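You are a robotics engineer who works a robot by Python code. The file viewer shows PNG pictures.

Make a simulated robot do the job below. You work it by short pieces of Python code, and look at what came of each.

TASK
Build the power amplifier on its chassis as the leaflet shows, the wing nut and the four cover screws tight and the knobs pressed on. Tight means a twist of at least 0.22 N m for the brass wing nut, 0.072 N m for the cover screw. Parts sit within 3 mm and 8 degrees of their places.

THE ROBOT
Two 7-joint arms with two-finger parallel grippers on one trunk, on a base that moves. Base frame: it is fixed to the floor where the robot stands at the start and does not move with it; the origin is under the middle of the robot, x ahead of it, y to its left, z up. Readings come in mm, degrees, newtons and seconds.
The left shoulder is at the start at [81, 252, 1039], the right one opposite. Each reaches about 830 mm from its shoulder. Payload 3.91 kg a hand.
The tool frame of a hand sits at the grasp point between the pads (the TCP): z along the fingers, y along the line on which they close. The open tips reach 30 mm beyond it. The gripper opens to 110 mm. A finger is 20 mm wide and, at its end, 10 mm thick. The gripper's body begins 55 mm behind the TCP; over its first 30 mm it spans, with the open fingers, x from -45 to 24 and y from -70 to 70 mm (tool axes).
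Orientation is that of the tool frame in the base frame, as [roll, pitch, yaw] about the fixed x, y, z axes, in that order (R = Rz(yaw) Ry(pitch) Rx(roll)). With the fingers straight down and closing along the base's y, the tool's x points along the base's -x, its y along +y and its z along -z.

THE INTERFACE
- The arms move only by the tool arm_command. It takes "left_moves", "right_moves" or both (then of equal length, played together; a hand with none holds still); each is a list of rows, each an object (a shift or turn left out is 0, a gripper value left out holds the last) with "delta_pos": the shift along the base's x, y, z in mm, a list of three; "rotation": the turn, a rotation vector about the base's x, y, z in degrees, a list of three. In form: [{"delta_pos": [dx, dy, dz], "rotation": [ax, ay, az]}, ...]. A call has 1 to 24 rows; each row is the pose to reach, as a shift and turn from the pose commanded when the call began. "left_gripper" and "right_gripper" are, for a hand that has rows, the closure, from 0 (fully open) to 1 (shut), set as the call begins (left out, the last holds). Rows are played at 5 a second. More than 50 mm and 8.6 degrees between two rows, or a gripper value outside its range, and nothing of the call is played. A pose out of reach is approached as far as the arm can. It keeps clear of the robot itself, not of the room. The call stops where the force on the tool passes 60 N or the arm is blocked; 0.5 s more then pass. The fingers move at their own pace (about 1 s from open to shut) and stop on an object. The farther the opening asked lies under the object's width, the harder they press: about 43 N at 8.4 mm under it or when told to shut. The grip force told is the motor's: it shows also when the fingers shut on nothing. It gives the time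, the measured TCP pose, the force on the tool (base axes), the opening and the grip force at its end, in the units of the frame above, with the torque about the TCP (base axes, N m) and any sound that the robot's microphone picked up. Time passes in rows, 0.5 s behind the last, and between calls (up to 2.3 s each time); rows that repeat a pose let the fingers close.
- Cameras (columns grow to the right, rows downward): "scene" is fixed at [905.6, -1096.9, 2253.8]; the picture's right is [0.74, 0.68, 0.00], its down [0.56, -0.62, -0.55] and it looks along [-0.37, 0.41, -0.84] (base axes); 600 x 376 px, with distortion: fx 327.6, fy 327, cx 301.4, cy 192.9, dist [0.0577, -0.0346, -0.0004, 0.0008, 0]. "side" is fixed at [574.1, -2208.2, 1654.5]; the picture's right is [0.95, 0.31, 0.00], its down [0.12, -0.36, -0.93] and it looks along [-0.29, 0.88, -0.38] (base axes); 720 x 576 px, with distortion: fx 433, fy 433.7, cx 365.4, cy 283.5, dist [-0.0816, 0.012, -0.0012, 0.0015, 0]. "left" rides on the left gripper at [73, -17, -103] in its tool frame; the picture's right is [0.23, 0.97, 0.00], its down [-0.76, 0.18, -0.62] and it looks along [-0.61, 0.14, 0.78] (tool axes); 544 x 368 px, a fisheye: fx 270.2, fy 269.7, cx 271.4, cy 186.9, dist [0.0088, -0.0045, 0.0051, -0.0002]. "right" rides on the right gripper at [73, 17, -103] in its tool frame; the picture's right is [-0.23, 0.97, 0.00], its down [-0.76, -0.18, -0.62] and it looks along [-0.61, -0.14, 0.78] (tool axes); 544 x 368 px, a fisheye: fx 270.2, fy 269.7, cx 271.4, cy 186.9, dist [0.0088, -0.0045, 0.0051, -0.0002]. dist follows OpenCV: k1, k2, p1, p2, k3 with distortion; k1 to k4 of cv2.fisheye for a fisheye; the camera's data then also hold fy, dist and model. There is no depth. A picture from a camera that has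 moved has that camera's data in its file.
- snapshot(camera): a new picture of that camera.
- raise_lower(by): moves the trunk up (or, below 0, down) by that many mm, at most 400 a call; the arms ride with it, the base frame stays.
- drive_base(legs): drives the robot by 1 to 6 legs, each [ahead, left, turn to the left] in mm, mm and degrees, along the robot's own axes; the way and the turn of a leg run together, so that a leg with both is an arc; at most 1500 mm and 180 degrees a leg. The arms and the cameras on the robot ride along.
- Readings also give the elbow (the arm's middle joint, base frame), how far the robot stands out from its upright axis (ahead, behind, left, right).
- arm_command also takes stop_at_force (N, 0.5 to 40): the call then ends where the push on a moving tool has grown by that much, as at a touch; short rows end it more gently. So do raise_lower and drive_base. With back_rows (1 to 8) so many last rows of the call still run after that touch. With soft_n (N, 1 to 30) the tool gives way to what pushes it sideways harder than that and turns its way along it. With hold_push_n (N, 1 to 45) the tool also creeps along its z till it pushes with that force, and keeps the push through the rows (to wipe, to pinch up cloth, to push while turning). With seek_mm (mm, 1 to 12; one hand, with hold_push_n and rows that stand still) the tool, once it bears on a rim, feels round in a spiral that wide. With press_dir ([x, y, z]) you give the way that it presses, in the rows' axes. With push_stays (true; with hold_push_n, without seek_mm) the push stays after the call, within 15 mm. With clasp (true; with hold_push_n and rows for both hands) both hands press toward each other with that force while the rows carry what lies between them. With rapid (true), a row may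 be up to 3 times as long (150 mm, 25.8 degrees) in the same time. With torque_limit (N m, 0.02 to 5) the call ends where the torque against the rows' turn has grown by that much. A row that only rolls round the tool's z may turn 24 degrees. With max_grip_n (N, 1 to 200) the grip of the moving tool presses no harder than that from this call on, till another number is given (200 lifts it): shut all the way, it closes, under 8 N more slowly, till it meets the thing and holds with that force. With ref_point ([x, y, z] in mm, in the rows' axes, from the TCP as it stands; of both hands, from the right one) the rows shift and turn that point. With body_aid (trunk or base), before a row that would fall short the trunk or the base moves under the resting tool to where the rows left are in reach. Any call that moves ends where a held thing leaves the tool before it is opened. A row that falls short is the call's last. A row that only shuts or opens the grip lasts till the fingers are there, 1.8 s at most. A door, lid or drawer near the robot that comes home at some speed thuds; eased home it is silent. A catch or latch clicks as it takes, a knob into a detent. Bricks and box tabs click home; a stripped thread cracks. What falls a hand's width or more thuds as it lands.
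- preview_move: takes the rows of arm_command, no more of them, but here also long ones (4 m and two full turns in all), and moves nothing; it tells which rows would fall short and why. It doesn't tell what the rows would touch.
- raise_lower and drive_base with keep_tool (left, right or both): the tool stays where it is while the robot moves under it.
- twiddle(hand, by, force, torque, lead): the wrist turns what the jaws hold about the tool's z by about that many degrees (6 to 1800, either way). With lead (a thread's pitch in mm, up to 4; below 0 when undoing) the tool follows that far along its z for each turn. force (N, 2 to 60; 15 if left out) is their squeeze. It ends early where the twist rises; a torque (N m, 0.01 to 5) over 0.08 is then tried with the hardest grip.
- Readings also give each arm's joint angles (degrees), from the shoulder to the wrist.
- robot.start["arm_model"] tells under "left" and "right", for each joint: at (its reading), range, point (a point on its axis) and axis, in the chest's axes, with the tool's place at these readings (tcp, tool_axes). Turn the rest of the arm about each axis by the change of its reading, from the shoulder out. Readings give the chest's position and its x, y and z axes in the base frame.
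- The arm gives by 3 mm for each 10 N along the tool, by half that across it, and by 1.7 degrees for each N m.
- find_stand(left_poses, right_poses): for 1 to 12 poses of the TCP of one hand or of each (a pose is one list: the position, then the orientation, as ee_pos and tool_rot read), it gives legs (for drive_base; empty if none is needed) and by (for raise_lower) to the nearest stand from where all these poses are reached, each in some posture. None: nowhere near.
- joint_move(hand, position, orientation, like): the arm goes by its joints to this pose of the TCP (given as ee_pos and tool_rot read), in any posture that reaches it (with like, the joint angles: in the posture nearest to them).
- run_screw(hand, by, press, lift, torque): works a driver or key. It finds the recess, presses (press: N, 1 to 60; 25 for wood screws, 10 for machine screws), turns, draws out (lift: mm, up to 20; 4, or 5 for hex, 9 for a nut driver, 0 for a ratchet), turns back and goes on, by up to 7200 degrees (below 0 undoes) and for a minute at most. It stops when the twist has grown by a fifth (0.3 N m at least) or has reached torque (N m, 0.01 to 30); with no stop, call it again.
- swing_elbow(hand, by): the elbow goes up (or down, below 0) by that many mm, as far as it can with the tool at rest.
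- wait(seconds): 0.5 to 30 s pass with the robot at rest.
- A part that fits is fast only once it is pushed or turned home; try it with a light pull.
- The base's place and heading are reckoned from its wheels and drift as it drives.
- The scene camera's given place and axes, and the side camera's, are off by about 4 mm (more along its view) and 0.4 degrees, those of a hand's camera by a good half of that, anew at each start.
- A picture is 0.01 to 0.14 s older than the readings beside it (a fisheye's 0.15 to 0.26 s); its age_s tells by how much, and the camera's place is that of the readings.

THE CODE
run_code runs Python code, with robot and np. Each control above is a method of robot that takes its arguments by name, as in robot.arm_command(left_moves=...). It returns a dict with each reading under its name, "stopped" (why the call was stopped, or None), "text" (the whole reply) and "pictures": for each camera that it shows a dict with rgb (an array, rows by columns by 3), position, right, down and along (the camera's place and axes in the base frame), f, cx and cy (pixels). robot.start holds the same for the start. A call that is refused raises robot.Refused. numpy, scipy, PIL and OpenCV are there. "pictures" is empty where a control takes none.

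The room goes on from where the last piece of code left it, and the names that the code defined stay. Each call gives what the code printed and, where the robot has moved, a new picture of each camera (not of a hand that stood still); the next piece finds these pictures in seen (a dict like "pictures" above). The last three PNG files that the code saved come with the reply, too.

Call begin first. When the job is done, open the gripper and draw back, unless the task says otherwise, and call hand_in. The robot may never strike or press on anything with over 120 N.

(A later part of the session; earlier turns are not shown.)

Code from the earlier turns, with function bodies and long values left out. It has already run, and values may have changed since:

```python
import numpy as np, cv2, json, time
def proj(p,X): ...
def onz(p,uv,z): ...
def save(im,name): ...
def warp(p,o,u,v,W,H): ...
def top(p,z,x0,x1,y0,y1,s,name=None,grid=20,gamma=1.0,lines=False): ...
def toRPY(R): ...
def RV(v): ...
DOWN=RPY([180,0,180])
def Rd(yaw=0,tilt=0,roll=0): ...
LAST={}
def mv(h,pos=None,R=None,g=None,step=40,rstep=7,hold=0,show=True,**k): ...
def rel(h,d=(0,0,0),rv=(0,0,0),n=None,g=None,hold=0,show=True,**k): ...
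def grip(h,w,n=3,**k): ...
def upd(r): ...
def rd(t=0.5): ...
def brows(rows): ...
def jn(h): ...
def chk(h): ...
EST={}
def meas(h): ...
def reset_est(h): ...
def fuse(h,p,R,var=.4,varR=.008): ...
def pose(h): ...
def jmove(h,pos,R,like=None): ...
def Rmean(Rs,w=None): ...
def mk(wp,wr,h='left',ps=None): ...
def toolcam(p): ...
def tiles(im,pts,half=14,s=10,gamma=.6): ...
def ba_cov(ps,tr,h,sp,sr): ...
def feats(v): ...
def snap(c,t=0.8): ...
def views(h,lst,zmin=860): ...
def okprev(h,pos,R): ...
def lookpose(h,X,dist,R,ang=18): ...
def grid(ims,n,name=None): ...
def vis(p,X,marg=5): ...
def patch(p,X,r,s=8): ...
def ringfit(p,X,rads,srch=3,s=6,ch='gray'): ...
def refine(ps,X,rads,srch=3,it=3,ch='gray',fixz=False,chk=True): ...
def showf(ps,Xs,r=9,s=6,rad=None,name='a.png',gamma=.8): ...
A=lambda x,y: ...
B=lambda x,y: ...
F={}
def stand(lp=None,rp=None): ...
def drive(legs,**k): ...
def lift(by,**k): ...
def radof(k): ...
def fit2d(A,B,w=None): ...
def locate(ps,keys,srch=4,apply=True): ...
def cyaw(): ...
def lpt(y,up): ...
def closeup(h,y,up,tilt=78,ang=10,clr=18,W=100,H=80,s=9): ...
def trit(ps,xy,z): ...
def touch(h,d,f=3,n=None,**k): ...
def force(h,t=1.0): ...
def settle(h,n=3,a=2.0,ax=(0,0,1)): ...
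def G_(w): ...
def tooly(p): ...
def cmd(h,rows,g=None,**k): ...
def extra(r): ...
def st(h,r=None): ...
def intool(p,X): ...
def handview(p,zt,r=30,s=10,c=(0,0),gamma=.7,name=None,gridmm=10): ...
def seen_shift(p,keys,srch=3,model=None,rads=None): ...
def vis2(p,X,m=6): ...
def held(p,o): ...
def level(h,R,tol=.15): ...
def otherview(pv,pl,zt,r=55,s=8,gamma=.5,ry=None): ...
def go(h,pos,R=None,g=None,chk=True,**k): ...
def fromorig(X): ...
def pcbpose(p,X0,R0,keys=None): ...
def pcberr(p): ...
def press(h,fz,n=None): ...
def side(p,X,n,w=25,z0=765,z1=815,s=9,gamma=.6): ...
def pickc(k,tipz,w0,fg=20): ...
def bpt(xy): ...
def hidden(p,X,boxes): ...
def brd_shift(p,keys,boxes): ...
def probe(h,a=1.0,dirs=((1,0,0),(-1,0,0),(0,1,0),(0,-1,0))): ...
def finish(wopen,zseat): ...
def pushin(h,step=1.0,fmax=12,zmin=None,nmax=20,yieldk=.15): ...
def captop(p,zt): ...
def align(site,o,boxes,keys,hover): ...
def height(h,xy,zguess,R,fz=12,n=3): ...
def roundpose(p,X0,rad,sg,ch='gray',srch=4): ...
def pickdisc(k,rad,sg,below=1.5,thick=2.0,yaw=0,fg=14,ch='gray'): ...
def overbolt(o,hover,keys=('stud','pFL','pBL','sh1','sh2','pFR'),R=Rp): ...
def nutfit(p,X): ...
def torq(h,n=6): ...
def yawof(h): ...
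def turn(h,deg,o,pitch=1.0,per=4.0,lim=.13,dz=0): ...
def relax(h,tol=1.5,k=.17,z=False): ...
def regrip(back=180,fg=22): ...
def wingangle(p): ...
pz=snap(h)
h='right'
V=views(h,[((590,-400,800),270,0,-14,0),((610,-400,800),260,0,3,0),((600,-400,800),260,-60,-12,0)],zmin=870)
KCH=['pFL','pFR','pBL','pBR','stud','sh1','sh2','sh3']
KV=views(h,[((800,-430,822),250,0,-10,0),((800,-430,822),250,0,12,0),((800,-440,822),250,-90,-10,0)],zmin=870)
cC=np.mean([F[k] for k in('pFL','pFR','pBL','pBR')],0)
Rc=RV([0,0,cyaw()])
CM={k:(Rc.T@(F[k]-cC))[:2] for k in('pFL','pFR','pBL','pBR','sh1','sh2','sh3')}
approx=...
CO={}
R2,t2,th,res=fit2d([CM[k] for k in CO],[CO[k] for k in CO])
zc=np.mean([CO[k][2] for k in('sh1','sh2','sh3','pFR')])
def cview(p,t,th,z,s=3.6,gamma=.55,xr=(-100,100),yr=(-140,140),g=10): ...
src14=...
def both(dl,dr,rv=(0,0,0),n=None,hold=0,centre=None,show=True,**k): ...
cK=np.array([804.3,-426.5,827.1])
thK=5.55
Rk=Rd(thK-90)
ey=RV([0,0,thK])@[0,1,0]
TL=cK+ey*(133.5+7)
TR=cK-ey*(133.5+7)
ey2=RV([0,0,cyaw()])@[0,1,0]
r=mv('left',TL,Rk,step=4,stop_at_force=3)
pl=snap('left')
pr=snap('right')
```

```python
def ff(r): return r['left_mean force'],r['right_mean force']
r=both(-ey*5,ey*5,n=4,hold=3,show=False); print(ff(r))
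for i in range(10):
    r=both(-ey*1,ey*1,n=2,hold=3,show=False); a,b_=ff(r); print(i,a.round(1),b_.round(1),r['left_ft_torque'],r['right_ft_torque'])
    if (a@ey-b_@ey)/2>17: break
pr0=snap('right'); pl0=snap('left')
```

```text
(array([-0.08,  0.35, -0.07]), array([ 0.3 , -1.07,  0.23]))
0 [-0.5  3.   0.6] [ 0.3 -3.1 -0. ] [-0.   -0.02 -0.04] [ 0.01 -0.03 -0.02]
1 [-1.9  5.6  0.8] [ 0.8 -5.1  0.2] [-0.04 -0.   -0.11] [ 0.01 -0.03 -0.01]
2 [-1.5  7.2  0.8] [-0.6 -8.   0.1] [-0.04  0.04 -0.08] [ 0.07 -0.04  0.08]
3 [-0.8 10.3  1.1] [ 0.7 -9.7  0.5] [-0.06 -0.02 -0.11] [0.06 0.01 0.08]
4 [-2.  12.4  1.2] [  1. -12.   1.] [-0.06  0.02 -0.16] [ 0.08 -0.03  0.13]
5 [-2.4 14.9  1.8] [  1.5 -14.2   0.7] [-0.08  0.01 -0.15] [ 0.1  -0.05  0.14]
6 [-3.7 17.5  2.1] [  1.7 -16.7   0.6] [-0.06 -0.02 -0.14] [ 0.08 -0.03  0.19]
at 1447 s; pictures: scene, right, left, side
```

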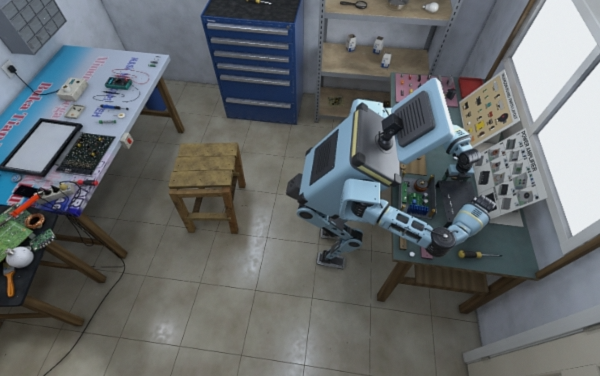

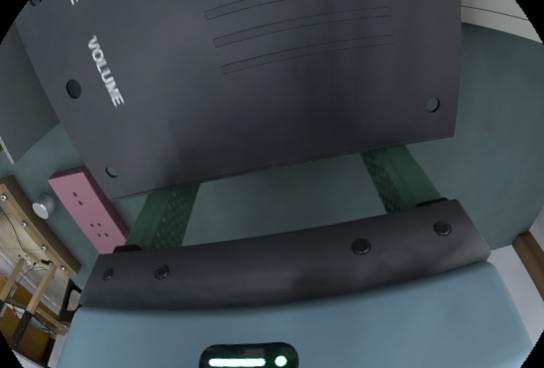

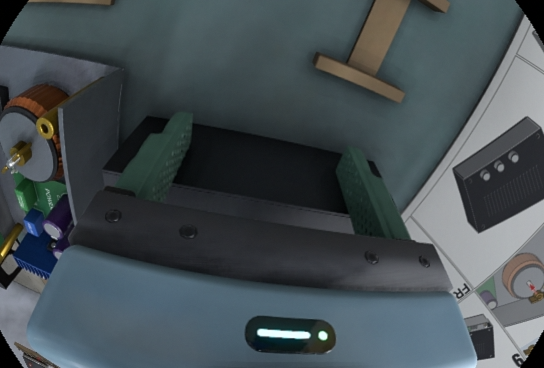

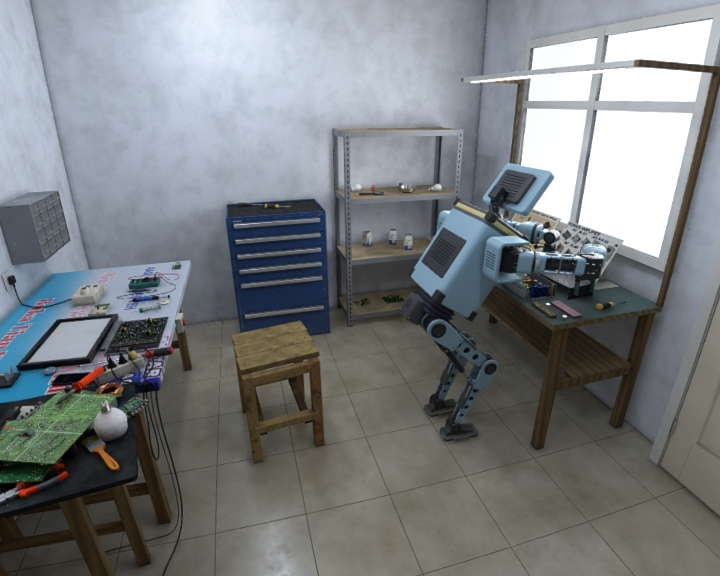

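```python
CMN=dict(pFL=(-72,107.5),pFR=(-72,-107.5),pBL=(72,107.5),pBR=(72,-107.5),sh1=(-68,25),sh2=(-68,-20),sh3=(-68,-65))
up=np.array([0,0,1.])
r=both(up*10,up*10,n=8,hold=4)
pr1=snap('right'); rd(2); pr2=snap('right'); pl2=snap('left')
def tcrop(p,zt,c): return handview(p,zt,7,14,c=c,gamma=.6,gridmm=2)
zt=-10.1
grid([tcrop(p,zt,c) for p in(pr0,pr2) for c in((26,-72),(26,72),(68.5,-68))],3,'a.png')
```

```text
left pos [ 791.8 -290.2  824. ] est [ 792.  -298.4  827.2] dR [ -0.4   0.2 -84.2] F [-1.7 18.2 -2.2] T [-0.08  0.06 -0.21] w 89.8 gf 0.2 
right pos [ 817.6 -561.2  825.5] est [ 817.1 -554.   826.8] dR [ -0.1  -0.3 -84.5] F [  1.7 -18.3  -1.7] T [ 0.03 -0.01  0.25] w 90.1 gf 0.0
at 1454 s; pictures: scene, right, left, side, a.png
```

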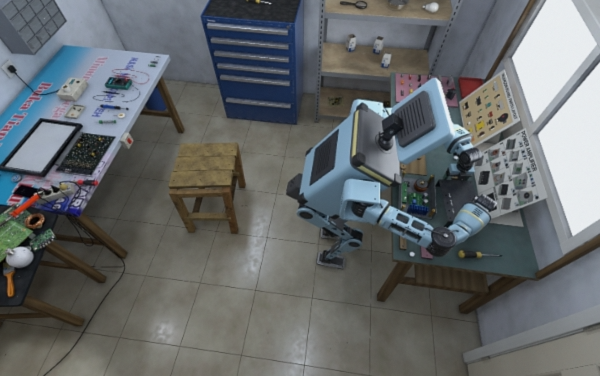

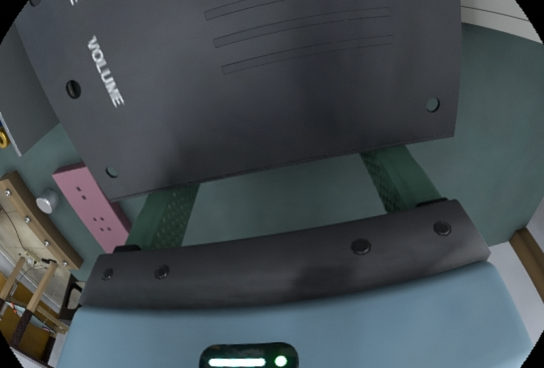

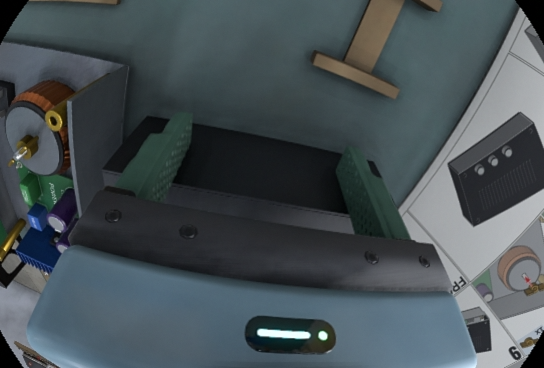

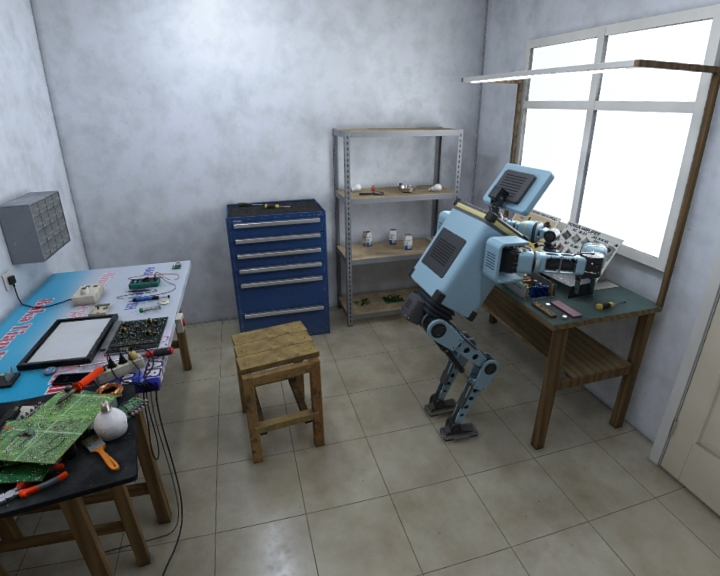

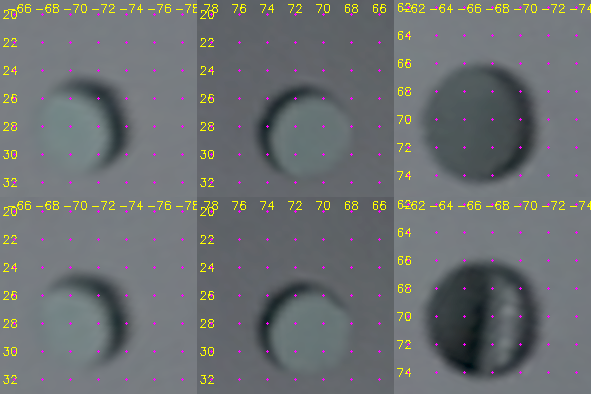

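```python
oK=np.array([135,.2,-8.8])
def cover_now(pr):
    c=held(pr,oK); yaw=toRPY(pr['Rt']@DOWN.T)[2]+90; return c,yaw
c,yw=cover_now(pr2); print(c,yw)
r=both(up*80,up*80,n=16,hold=2)
d=cC-c; d[2]=0; d1=d+[45,0,0]; cen=(EST['left']['p']+EST['right']['p'])/2
r=both(d1,d1,rv=[0,0,cyaw()-yw],centre=cen,n=22,hold=2)
pr=snap('right'); pl=snap('left'); print(cover_now(pr)); print(seen_shift(pr,['pFR','sh3','sh2'],3),seen_shift(pl,['pFL'],3))
grid([tcrop(pr,-8.8,c) for c in((27,-72),(27,72),(70,-68))],3,'a.png')
```

```text
[ 805.67 -426.36  833.18] 5.514872031035807
left pos [ 793.2 -290.6  905. ] est [ 792.  -298.4  907.2] dR [ -0.4   0.  -84.3] F [-1.9 19.  -1.8] T [-0.08  0.01 -0.21] w 89.7 gf 0.1 
right pos [ 817.8 -561.1  905.6] est [ 817.1 -554.   906.8] dR [ -0.1  -0.4 -84.5] F [  2.3 -19.3  -1.8] T [0.06 0.02 0.19] w 90.1 gf 0.1 
left pos [ 651.3 -258.6  905.3] est [ 650.7 -266.8  907.2] dR [ -0.5   0.3 -91.8] F [ 1.4 23.3 -1.9] T [-0.1   0.09 -0.03] w 89.7 gf 0.6 
right pos [ 642.  -530.1  904.4] est [ 641.6 -523.4  906.8] dR [ -0.3  -0.3 -91.9] F [ -1.7 -23.   -1.9] T [ 0.09 -0.12  0.15] w 90.1 gf 0.0 
(array([ 648.1 , -394.92,  913.07]), np.float64(-1.9954415981246711))
{'pFR': array([-2.12,  1.43]), 'sh3': array([ 1.64, -0.42])} {'pFL': array([-1.28,  1.09])}
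at 1465 s; pictures: scene, right, left, side, a.png
```

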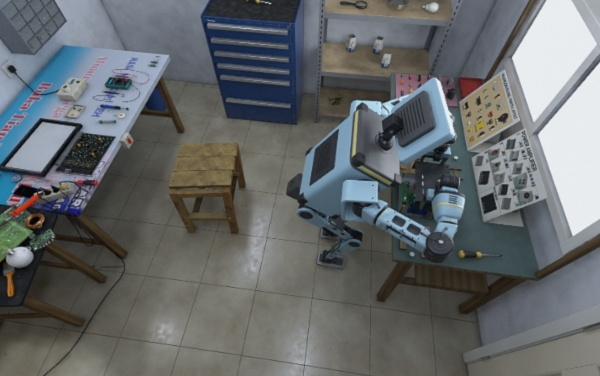

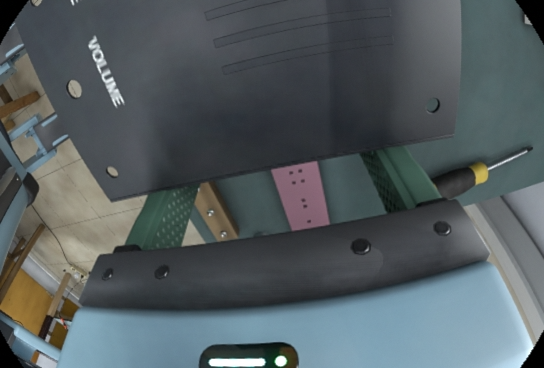

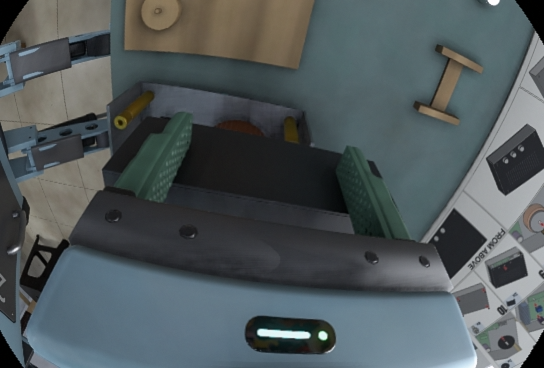

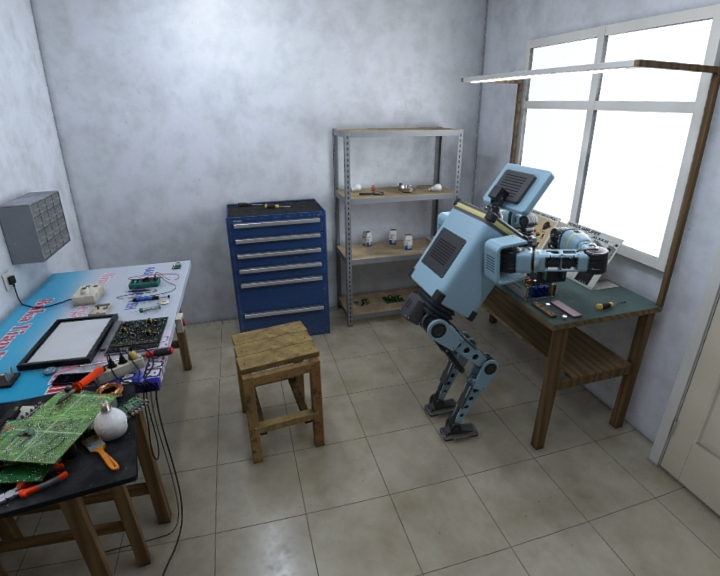

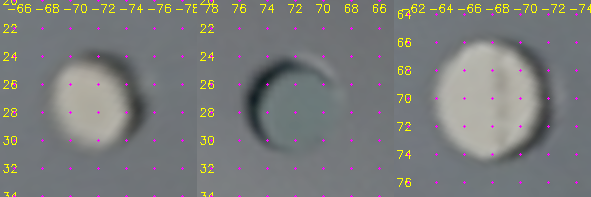

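```python
def cover_est(n=2):
    C=[];Y=[]
    for i in range(n):
        if i: both(up*(-1)**i*1.5,up*(-1)**i*1.5,hold=1,show=False)
        pr=snap('right'); pl=snap('left',0); c,yw=cover_now(pr); cl=held(pl,[-136.3,0,-8.8]); C.append([c,cl]); 
        d=pl['tcp']-pr['tcp']; Y.append([yw,toRPY(pl['Rt']@DOWN.T)[2]+90,np.degrees(np.arctan2(d[1],d[0]))-90])
    C=np.mean(C,0); print('from right',C[0],'from left',C[1],'yaws',np.mean(Y,0),'target',cC,cyaw()); return C,pl,pr
d=cC-cover_now(pr)[0]; d[2]=-10; r=both(d,d,rv=[0,0,-.1],centre=(EST['left']['p']+EST['right']['p'])/2,n=12,hold=2)
C,pl,pr=cover_est(3)
def sideL(p,Y,z0=755,z1=870,s=5,gamma=.5,xr=(-100,100)):
    R=RV([0,0,cyaw()]); o=np.r_[cC[:2],z1]+R@[xr[0],Y,0]
    im=warp(p,o,R@[1/s,0,0],[0,0,-1/s],int((xr[1]-xr[0])*s),int((z1-z0)*s)); im=(255*(im/255.)**gamma).astype(np.uint8)
    for z in range(int(np.ceil(z0/10)*10),z1+1,10):
        cv2.putText(im,str(z),(0,int((z1-z)*s)+4),0,.35,(255,255,0),1)
        for x in range(xr[0],xr[1]+1,10):
            cv2.circle(im,(int((x-xr[0])*s),int((z1-z)*s)),1,(255,0,255),-1); cv2.putText(im,str(x),(int((x-xr[0])*s)-8,10),0,.35,(255,255,0),1)
    return im
save(sideL(pl,122,s=5.5),'a.png')
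```

```text
left pos [ 604.6 -259.9  895.6] est [ 605.1 -267.2  897.2] dR [ -0.6   0.4 -92.1] F [ 1.3 24.2 -1.5] T [-0.07  0.08 -0.05] w 89.7 gf 0.3 
right pos [ 595.1 -530.6  894.8] est [ 595.6 -523.8  896.8] dR [ -0.3  -0.2 -92. ] F [ -1.2 -24.1  -1.9] T [ 0.02 -0.06  0.08] w 90.1 gf 0.0 
from right [ 601.54 -395.5   901.74] from left [ 600.62 -396.29  902.74] yaws [-2.14 -2.06 -1.94] target [ 602.3  -395.29  831.09] -2.1096299639690654
at 1471 s; pictures: scene, right, left, side, a.png
```

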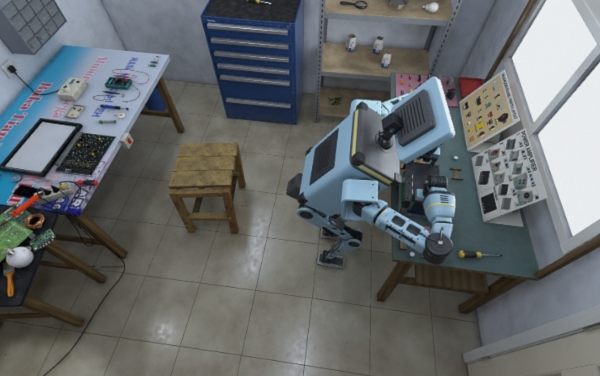

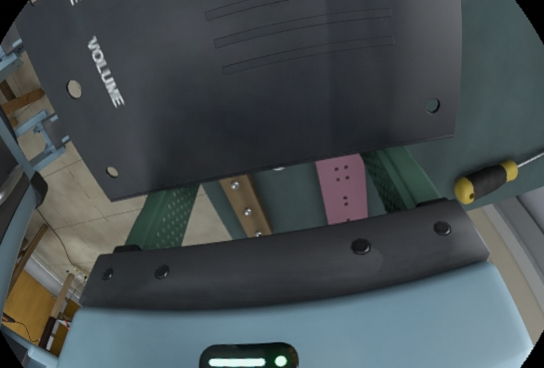

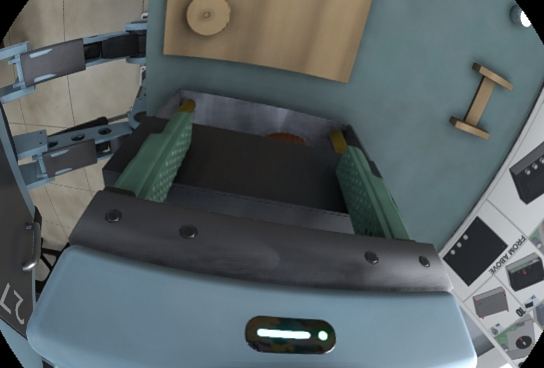

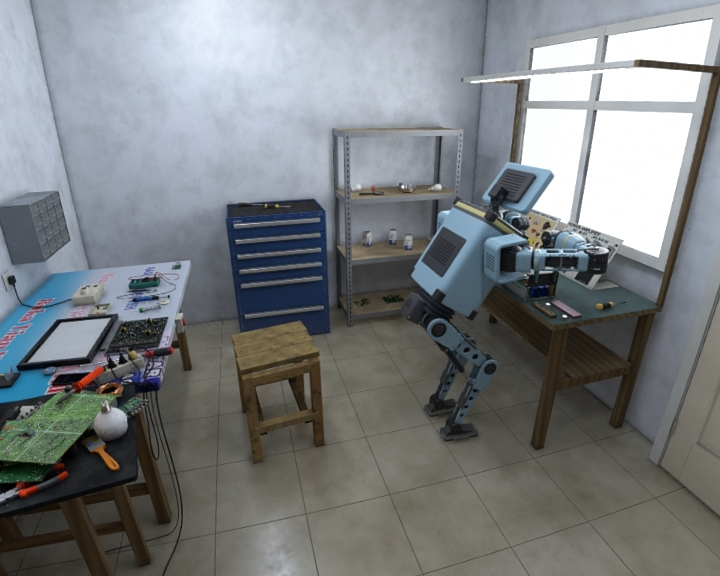

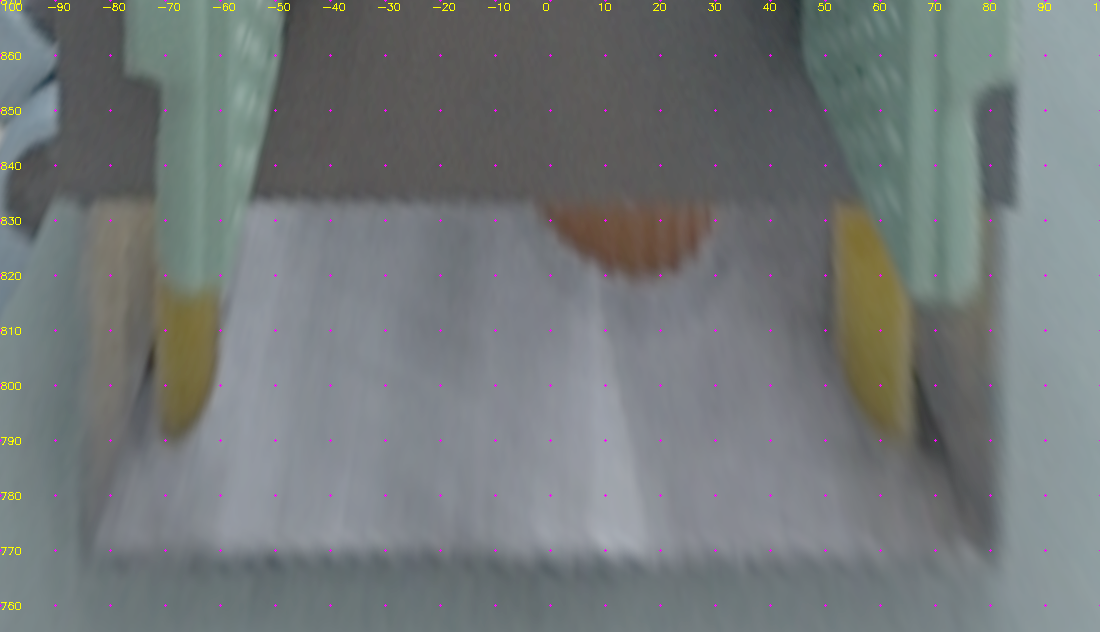

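```python
d=np.array([1.1,.7,0]); r=both(d,d,hold=3,show=False); a0,b0=ff(r)
def down2(total,step,fz=2.5,fx=4):
    n=int(round(total/step))
    for i in range(n):
        r=both(-up*step,-up*step,n=max(2,int(step/1.5)),hold=3,show=False); a,b_=ff(r); s=a+b_
        print('z %.1f %.1f'%(r['left_ee_pos'][2],r['right_ee_pos'][2]),'sum',s.round(1),'Lz %.1f Rz %.1f sq %.1f'%(a[2],b_[2],(a[1]-b_[1])/2),r['left_ft_torque'],r['right_ft_torque'])
        if s[2]>-3.8+fz or np.hypot(s[0],s[1])>fx or r['stopped']: return False
    return True
ok=down2(12,1.5)
```

```text
z 893.3 893.9 sum [-0.1 -0.1 -4.3] Lz -2.3 Rz -2.0 sq 25.2 [-0.05  0.07 -0.04] [ 0.14 -0.1   0.08]
z 892.1 893.2 sum [-0.3  0.1 -4. ] Lz -2.0 Rz -2.0 sq 25.6 [-0.05  0.06 -0.02] [ 0.07 -0.09  0.07]
z 890.4 891.2 sum [-0.  -0.  -4.2] Lz -2.0 Rz -2.2 sq 26.1 [-0.08  0.06  0.04] [ 0.08 -0.1   0.14]
z 890.0 889.2 sum [ 0.1 -0.2 -4.4] Lz -2.3 Rz -2.0 sq 25.6 [-0.07  0.08  0.02] [ 0.07 -0.07  0.11]
z 888.3 887.0 sum [-0.7  0.  -3.9] Lz -1.8 Rz -2.1 sq 25.8 [-0.1   0.09 -0.04] [ 0.11 -0.05  0.1 ]
z 886.3 885.6 sum [ 0.  -0.1 -3.9] Lz -2.0 Rz -1.9 sq 25.6 [-0.08  0.1  -0.07] [ 0.07 -0.09  0.06]
z 884.8 885.0 sum [ 0.1 -0.1 -4.7] Lz -2.5 Rz -2.2 sq 26.0 [-0.09  0.07 -0.05] [ 0.07 -0.06  0.11]
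z 883.3 882.4 sum [-0.1  0.1 -3.7] Lz -1.8 Rz -1.9 sq 26.0 [-0.08  0.1  -0.03] [ 0.09 -0.1   0.09]
at 1481 s; pictures: scene, right, left, side
```

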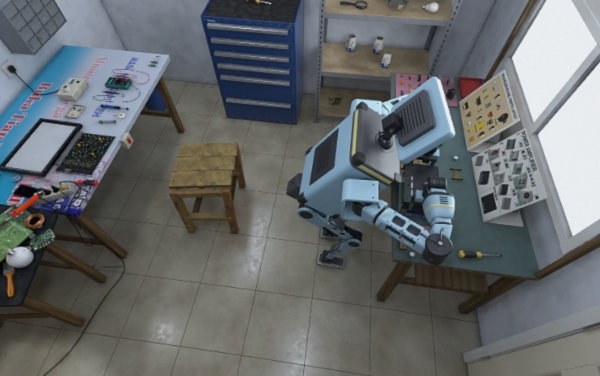

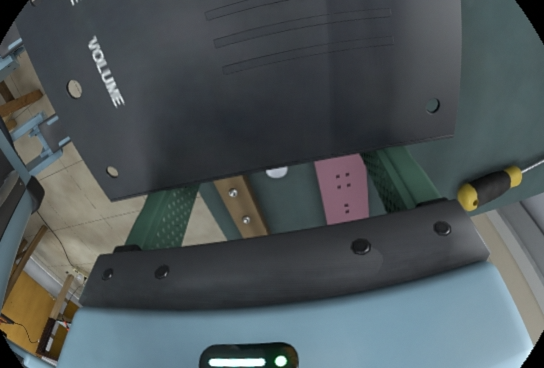

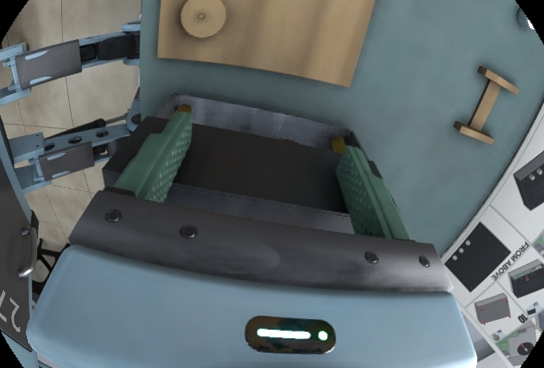

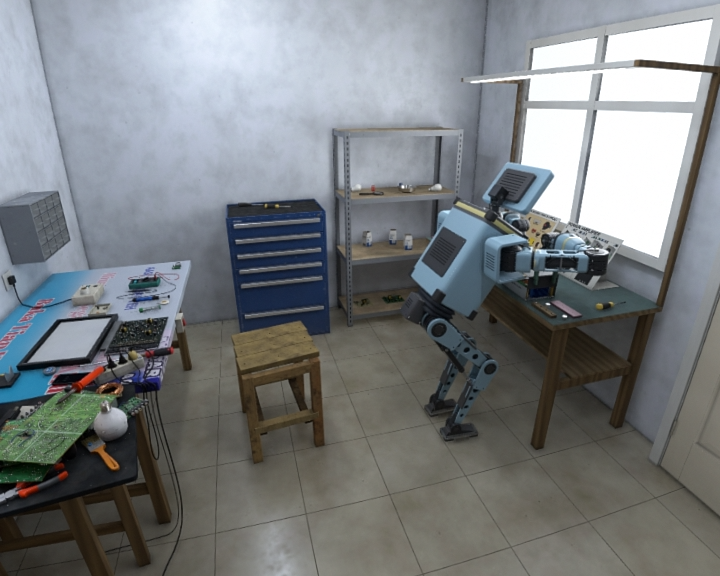

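```python
ok=down2(40,5)
pr=snap('right'); print(cover_now(pr),intool(pr,F['sh3']),intool(pr,F['sh2']))
zs=intool(pr,F['sh3'])[2]
grid([handview(pr,z_,8,22,c=(70,-68.4),gamma=.8,gridmm=2) for z_ in(-8.8,zs)],2,'a.png')
```

```text
z 878.1 879.3 sum [-0.1 -0.3 -3.6] Lz -2.0 Rz -1.5 sq 25.6 [-0.08  0.06 -0.02] [ 0.08 -0.08  0.11]
z 874.0 873.6 sum [ 0.1 -0.4 -4.4] Lz -2.3 Rz -2.1 sq 23.5 [-0.03  0.06 -0.04] [ 0.08 -0.09  0.07]
z 870.3 869.5 sum [-0.  -0.5 -3.9] Lz -2.0 Rz -1.8 sq 25.1 [-0.08  0.1  -0.07] [ 0.07 -0.12  0.08]
z 864.3 863.2 sum [-0.5  0.  -3.9] Lz -2.1 Rz -1.8 sq 25.5 [-0.06  0.07  0.  ] [ 0.08 -0.09  0.03]
z 858.8 859.4 sum [ 0.4  1.  -4.1] Lz -1.9 Rz -2.1 sq 25.3 [-0.09  0.05  0.02] [ 0.07 -0.09  0.13]
z 855.3 852.9 sum [ 0.1 -0.1 -3.8] Lz -1.9 Rz -1.9 sq 25.1 [-0.07  0.04 -0.04] [ 0.09 -0.07  0.08]
z 849.4 848.2 sum [-0.1  0.1 -4.2] Lz -2.2 Rz -2.0 sq 25.2 [-0.07  0.07  0.04] [ 0.06 -0.07  0.17]
z 844.4 842.5 sum [-0.3 -0.1 -4.2] Lz -2.1 Rz -2.0 sq 23.8 [-0.08  0.05 -0.06] [ 0.07 -0.06  0.07]
(array([ 602.26, -394.4 ,  850.82]), np.float64(-2.1455678624092087)) [ 69.07 -67.78  -4.57] [114.24 -67.95  -4.81]
at 1492 s; pictures: scene, right, left, side, a.png
```

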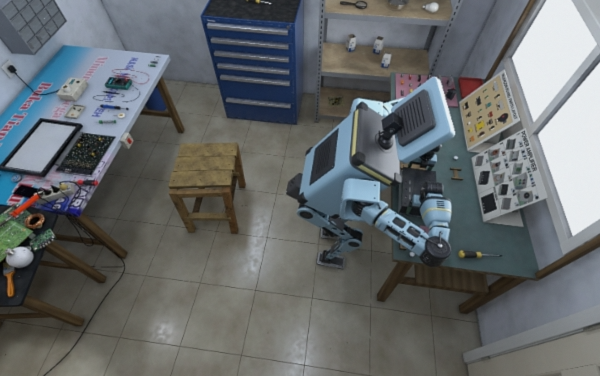

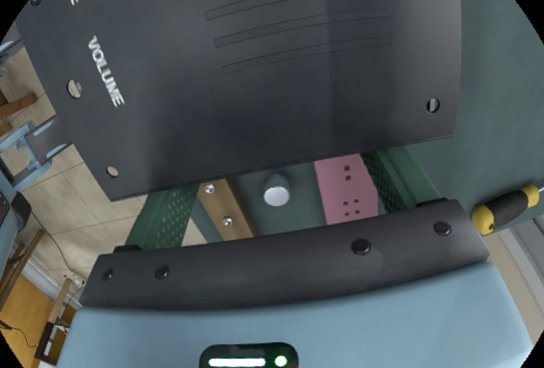

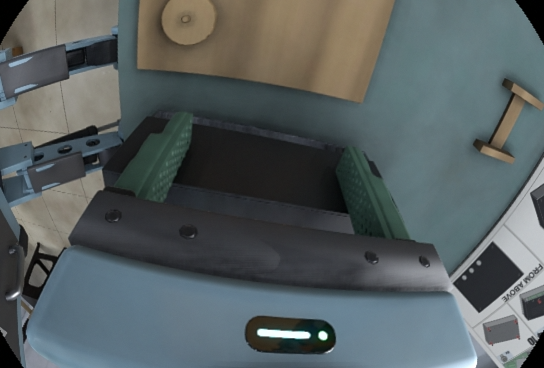

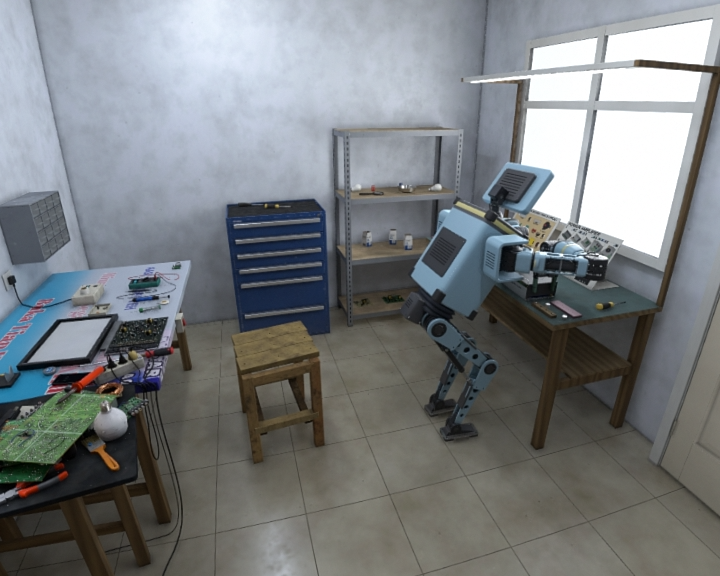

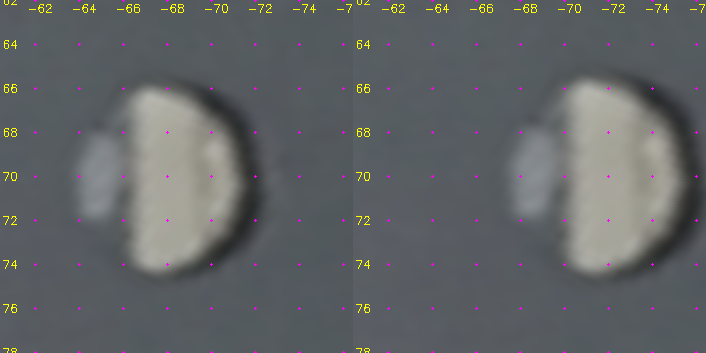

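```python
ok=down2(6,1.5)
print(ok)
pl=snap('left'); pr=snap('right')
print(cover_now(pr))
save(np.hstack([pl['rgb'],pr['rgb']]),'a.png')
```

```text
z 842.7 840.7 sum [-0.   0.2 -4.2] Lz -2.1 Rz -2.0 sq 24.6 [-0.09  0.1  -0.04] [ 0.08 -0.09  0.09]
z 841.1 839.9 sum [-0.4  0.1 -4.1] Lz -1.9 Rz -2.2 sq 24.8 [-0.07  0.09 -0.07] [ 0.08 -0.09  0.07]
z 839.0 838.7 sum [ 0.1 -0.1 -3.9] Lz -2.1 Rz -1.8 sq 24.9 [-0.06  0.07 -0.02] [ 0.06 -0.07  0.12]
z 837.2 837.3 sum [ 0.4 -0.8 -3.9] Lz -1.9 Rz -2.0 sq 24.9 [-0.09  0.06  0.01] [ 0.07 -0.11  0.14]
True
(array([ 602.65, -393.96,  845.52]), np.float64(-2.0810152162397912))
at 1498 s; pictures: scene, right, left, side, a.png
```

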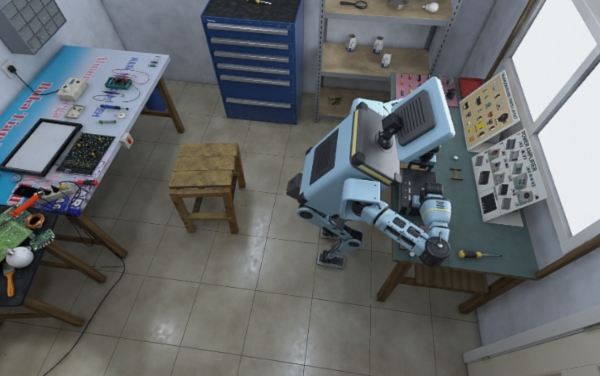

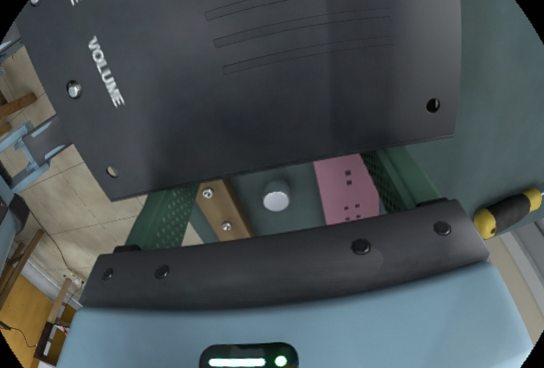

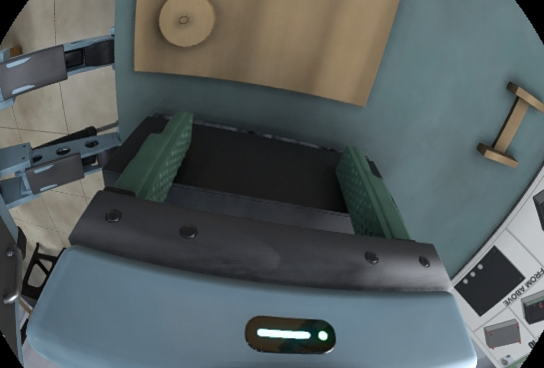

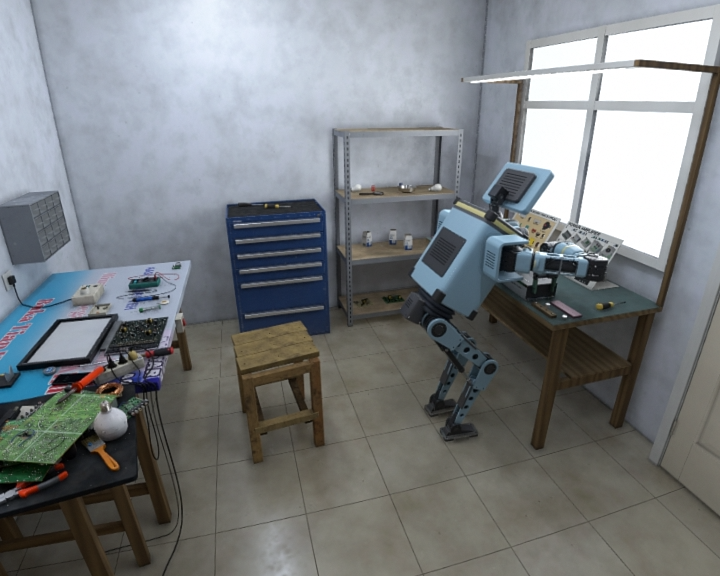

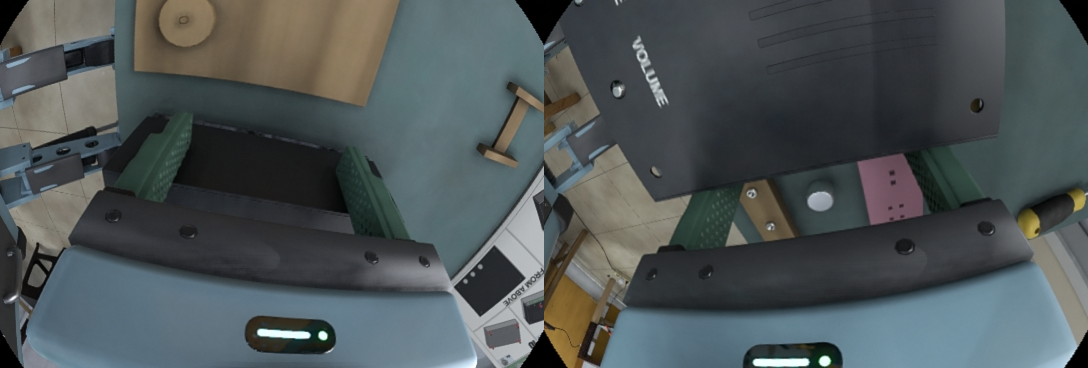

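```python
ok=down2(15,1.5)
print(ok)
pl=snap('left'); pr=snap('right')
print(cover_now(pr))
save(np.hstack([pl['rgb'],pr['rgb']]),'a.png')
```

```text
z 836.6 834.9 sum [ 0.7 -0.1 -4.2] Lz -2.1 Rz -2.1 sq 24.7 [-0.1   0.08 -0.04] [ 0.05 -0.08  0.13]
z 834.1 833.2 sum [-0.  -0.5 -4.5] Lz -2.3 Rz -2.2 sq 24.6 [-0.08  0.06 -0.09] [ 0.09 -0.07  0.09]
z 832.8 833.2 sum [ 0.  -0.5 -3.7] Lz -1.8 Rz -1.9 sq 24.4 [-0.07  0.08 -0.1 ] [ 0.06 -0.04  0.07]
z 830.9 831.2 sum [ 0.6 -0.1 -3.8] Lz -1.9 Rz -1.9 sq 24.1 [-0.07  0.07 -0.04] [ 0.05 -0.08  0.11]
z 830.9 830.3 sum [ 0.4  0.1 -3.8] Lz -2.0 Rz -1.8 sq 24.1 [-0.05  0.11 -0.08] [ 0.08 -0.06  0.1 ]
z 827.6 829.0 sum [-0.2 -0.1 -4.6] Lz -2.2 Rz -2.4 sq 23.9 [-0.09  0.04 -0.08] [ 0.08 -0.06  0.09]
z 827.7 826.7 sum [-0.1  0.4 -4.3] Lz -2.0 Rz -2.2 sq 24.2 [-0.07  0.09 -0.08] [ 0.08 -0.05  0.06]
z 824.8 825.4 sum [ 0.4 -0.5 -2.3] Lz -1.4 Rz -0.9 sq 24.5 [-0.09  0.01 -0.03] [ 0.08 -0.15  0.15]
z 824.6 825.1 sum [ 1.  -0.8  3. ] Lz 1.1 Rz 1.9 sq 25.2 [-0.1  -0.06  0.02] [ 0.13 -0.2   0.14]
False
(array([ 603.  , -395.24,  833.18]), np.float64(-2.031327989498351))
at 1510 s; pictures: scene, right, left, side, a.png
```

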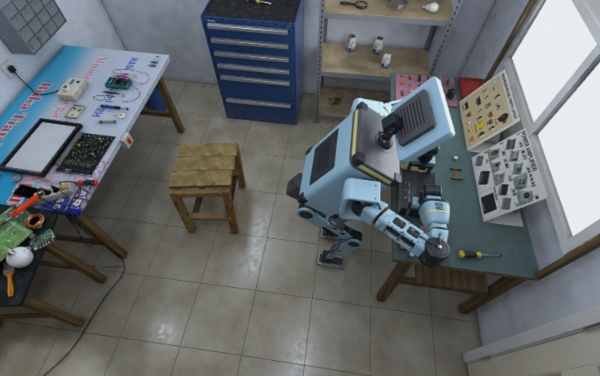

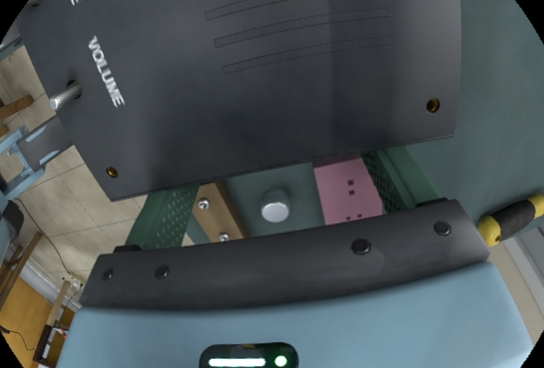

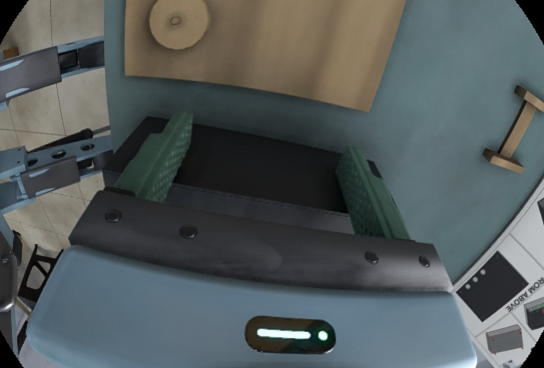

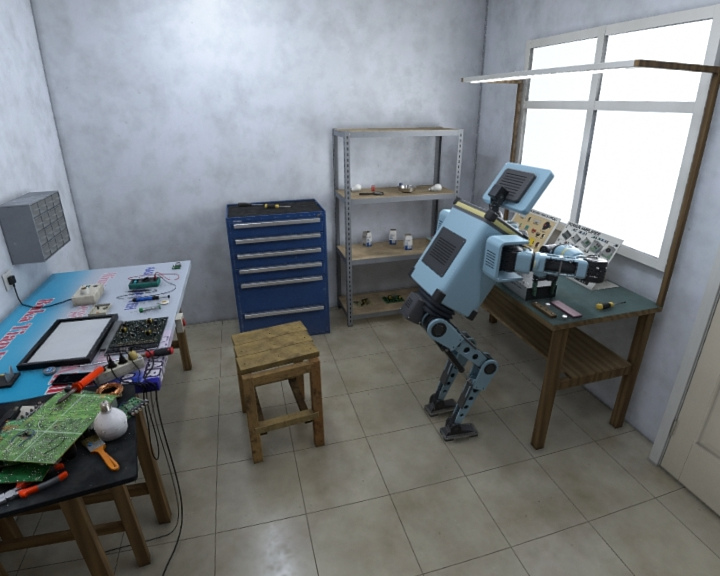

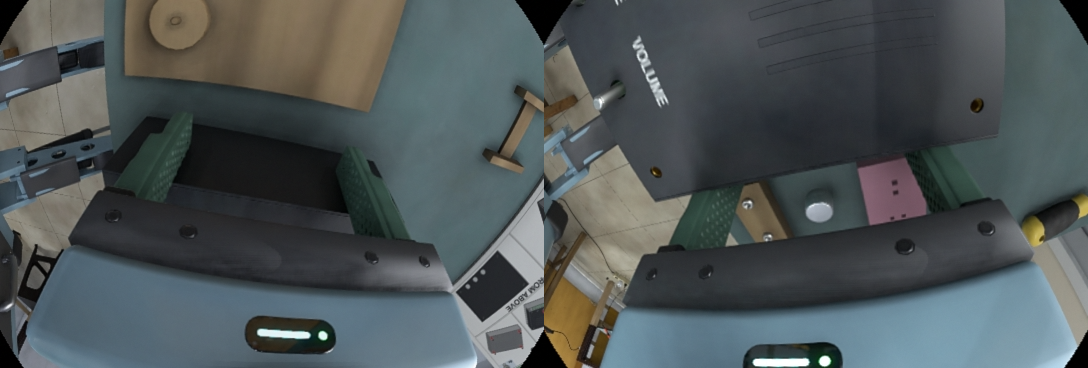

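```python
ey=RV([0,0,-2.1])@np.array([0,1.,0])
r=both(up*0.5,up*0.5,n=1,hold=2,show=False); print(ff(r))
for i in range(3):
    r=both(ey*3,-ey*3,n=3,hold=2,show=False); print(ff(r))
r=both(ey*6,-ey*6,n=3,hold=2,show=False); print(ff(r))
r=both(up*70,up*70,n=7,hold=2)
```

```text
(array([ 1.57, 24.72, -0.49]), array([ -1.  , -24.2 ,  -0.09]))
(array([ 0.65, 14.74,  0.5 ]), array([ -0.46, -14.13,  -1.42]))
(array([ 1.4 ,  4.72, -0.07]), array([-0.12, -4.77, -1.94]))
(array([0.13, 0.23, 0.26]), array([-0.1 ,  0.22,  0.31]))
(array([0.  , 0.19, 0.28]), array([0.51, 0.05, 0.04]))
left pos [ 605.8 -251.5  895.8] est [ 606.7 -251.5  896.2] dR [ -0.3  -0.1 -92.2] F [-0.4 -0.3  0. ] T [-0.01  0.03  0.01] w 89.7 gf 0.1 
right pos [ 596.  -539.4  894.7] est [ 596.1 -538.1  895.8] dR [ -0.3   0.2 -92.2] F [-0.5  0.2  0.3] T [ 0.01 -0.01  0.  ] w 90.1 gf 0.1
at 1517 s; pictures: scene, right, left, side
```

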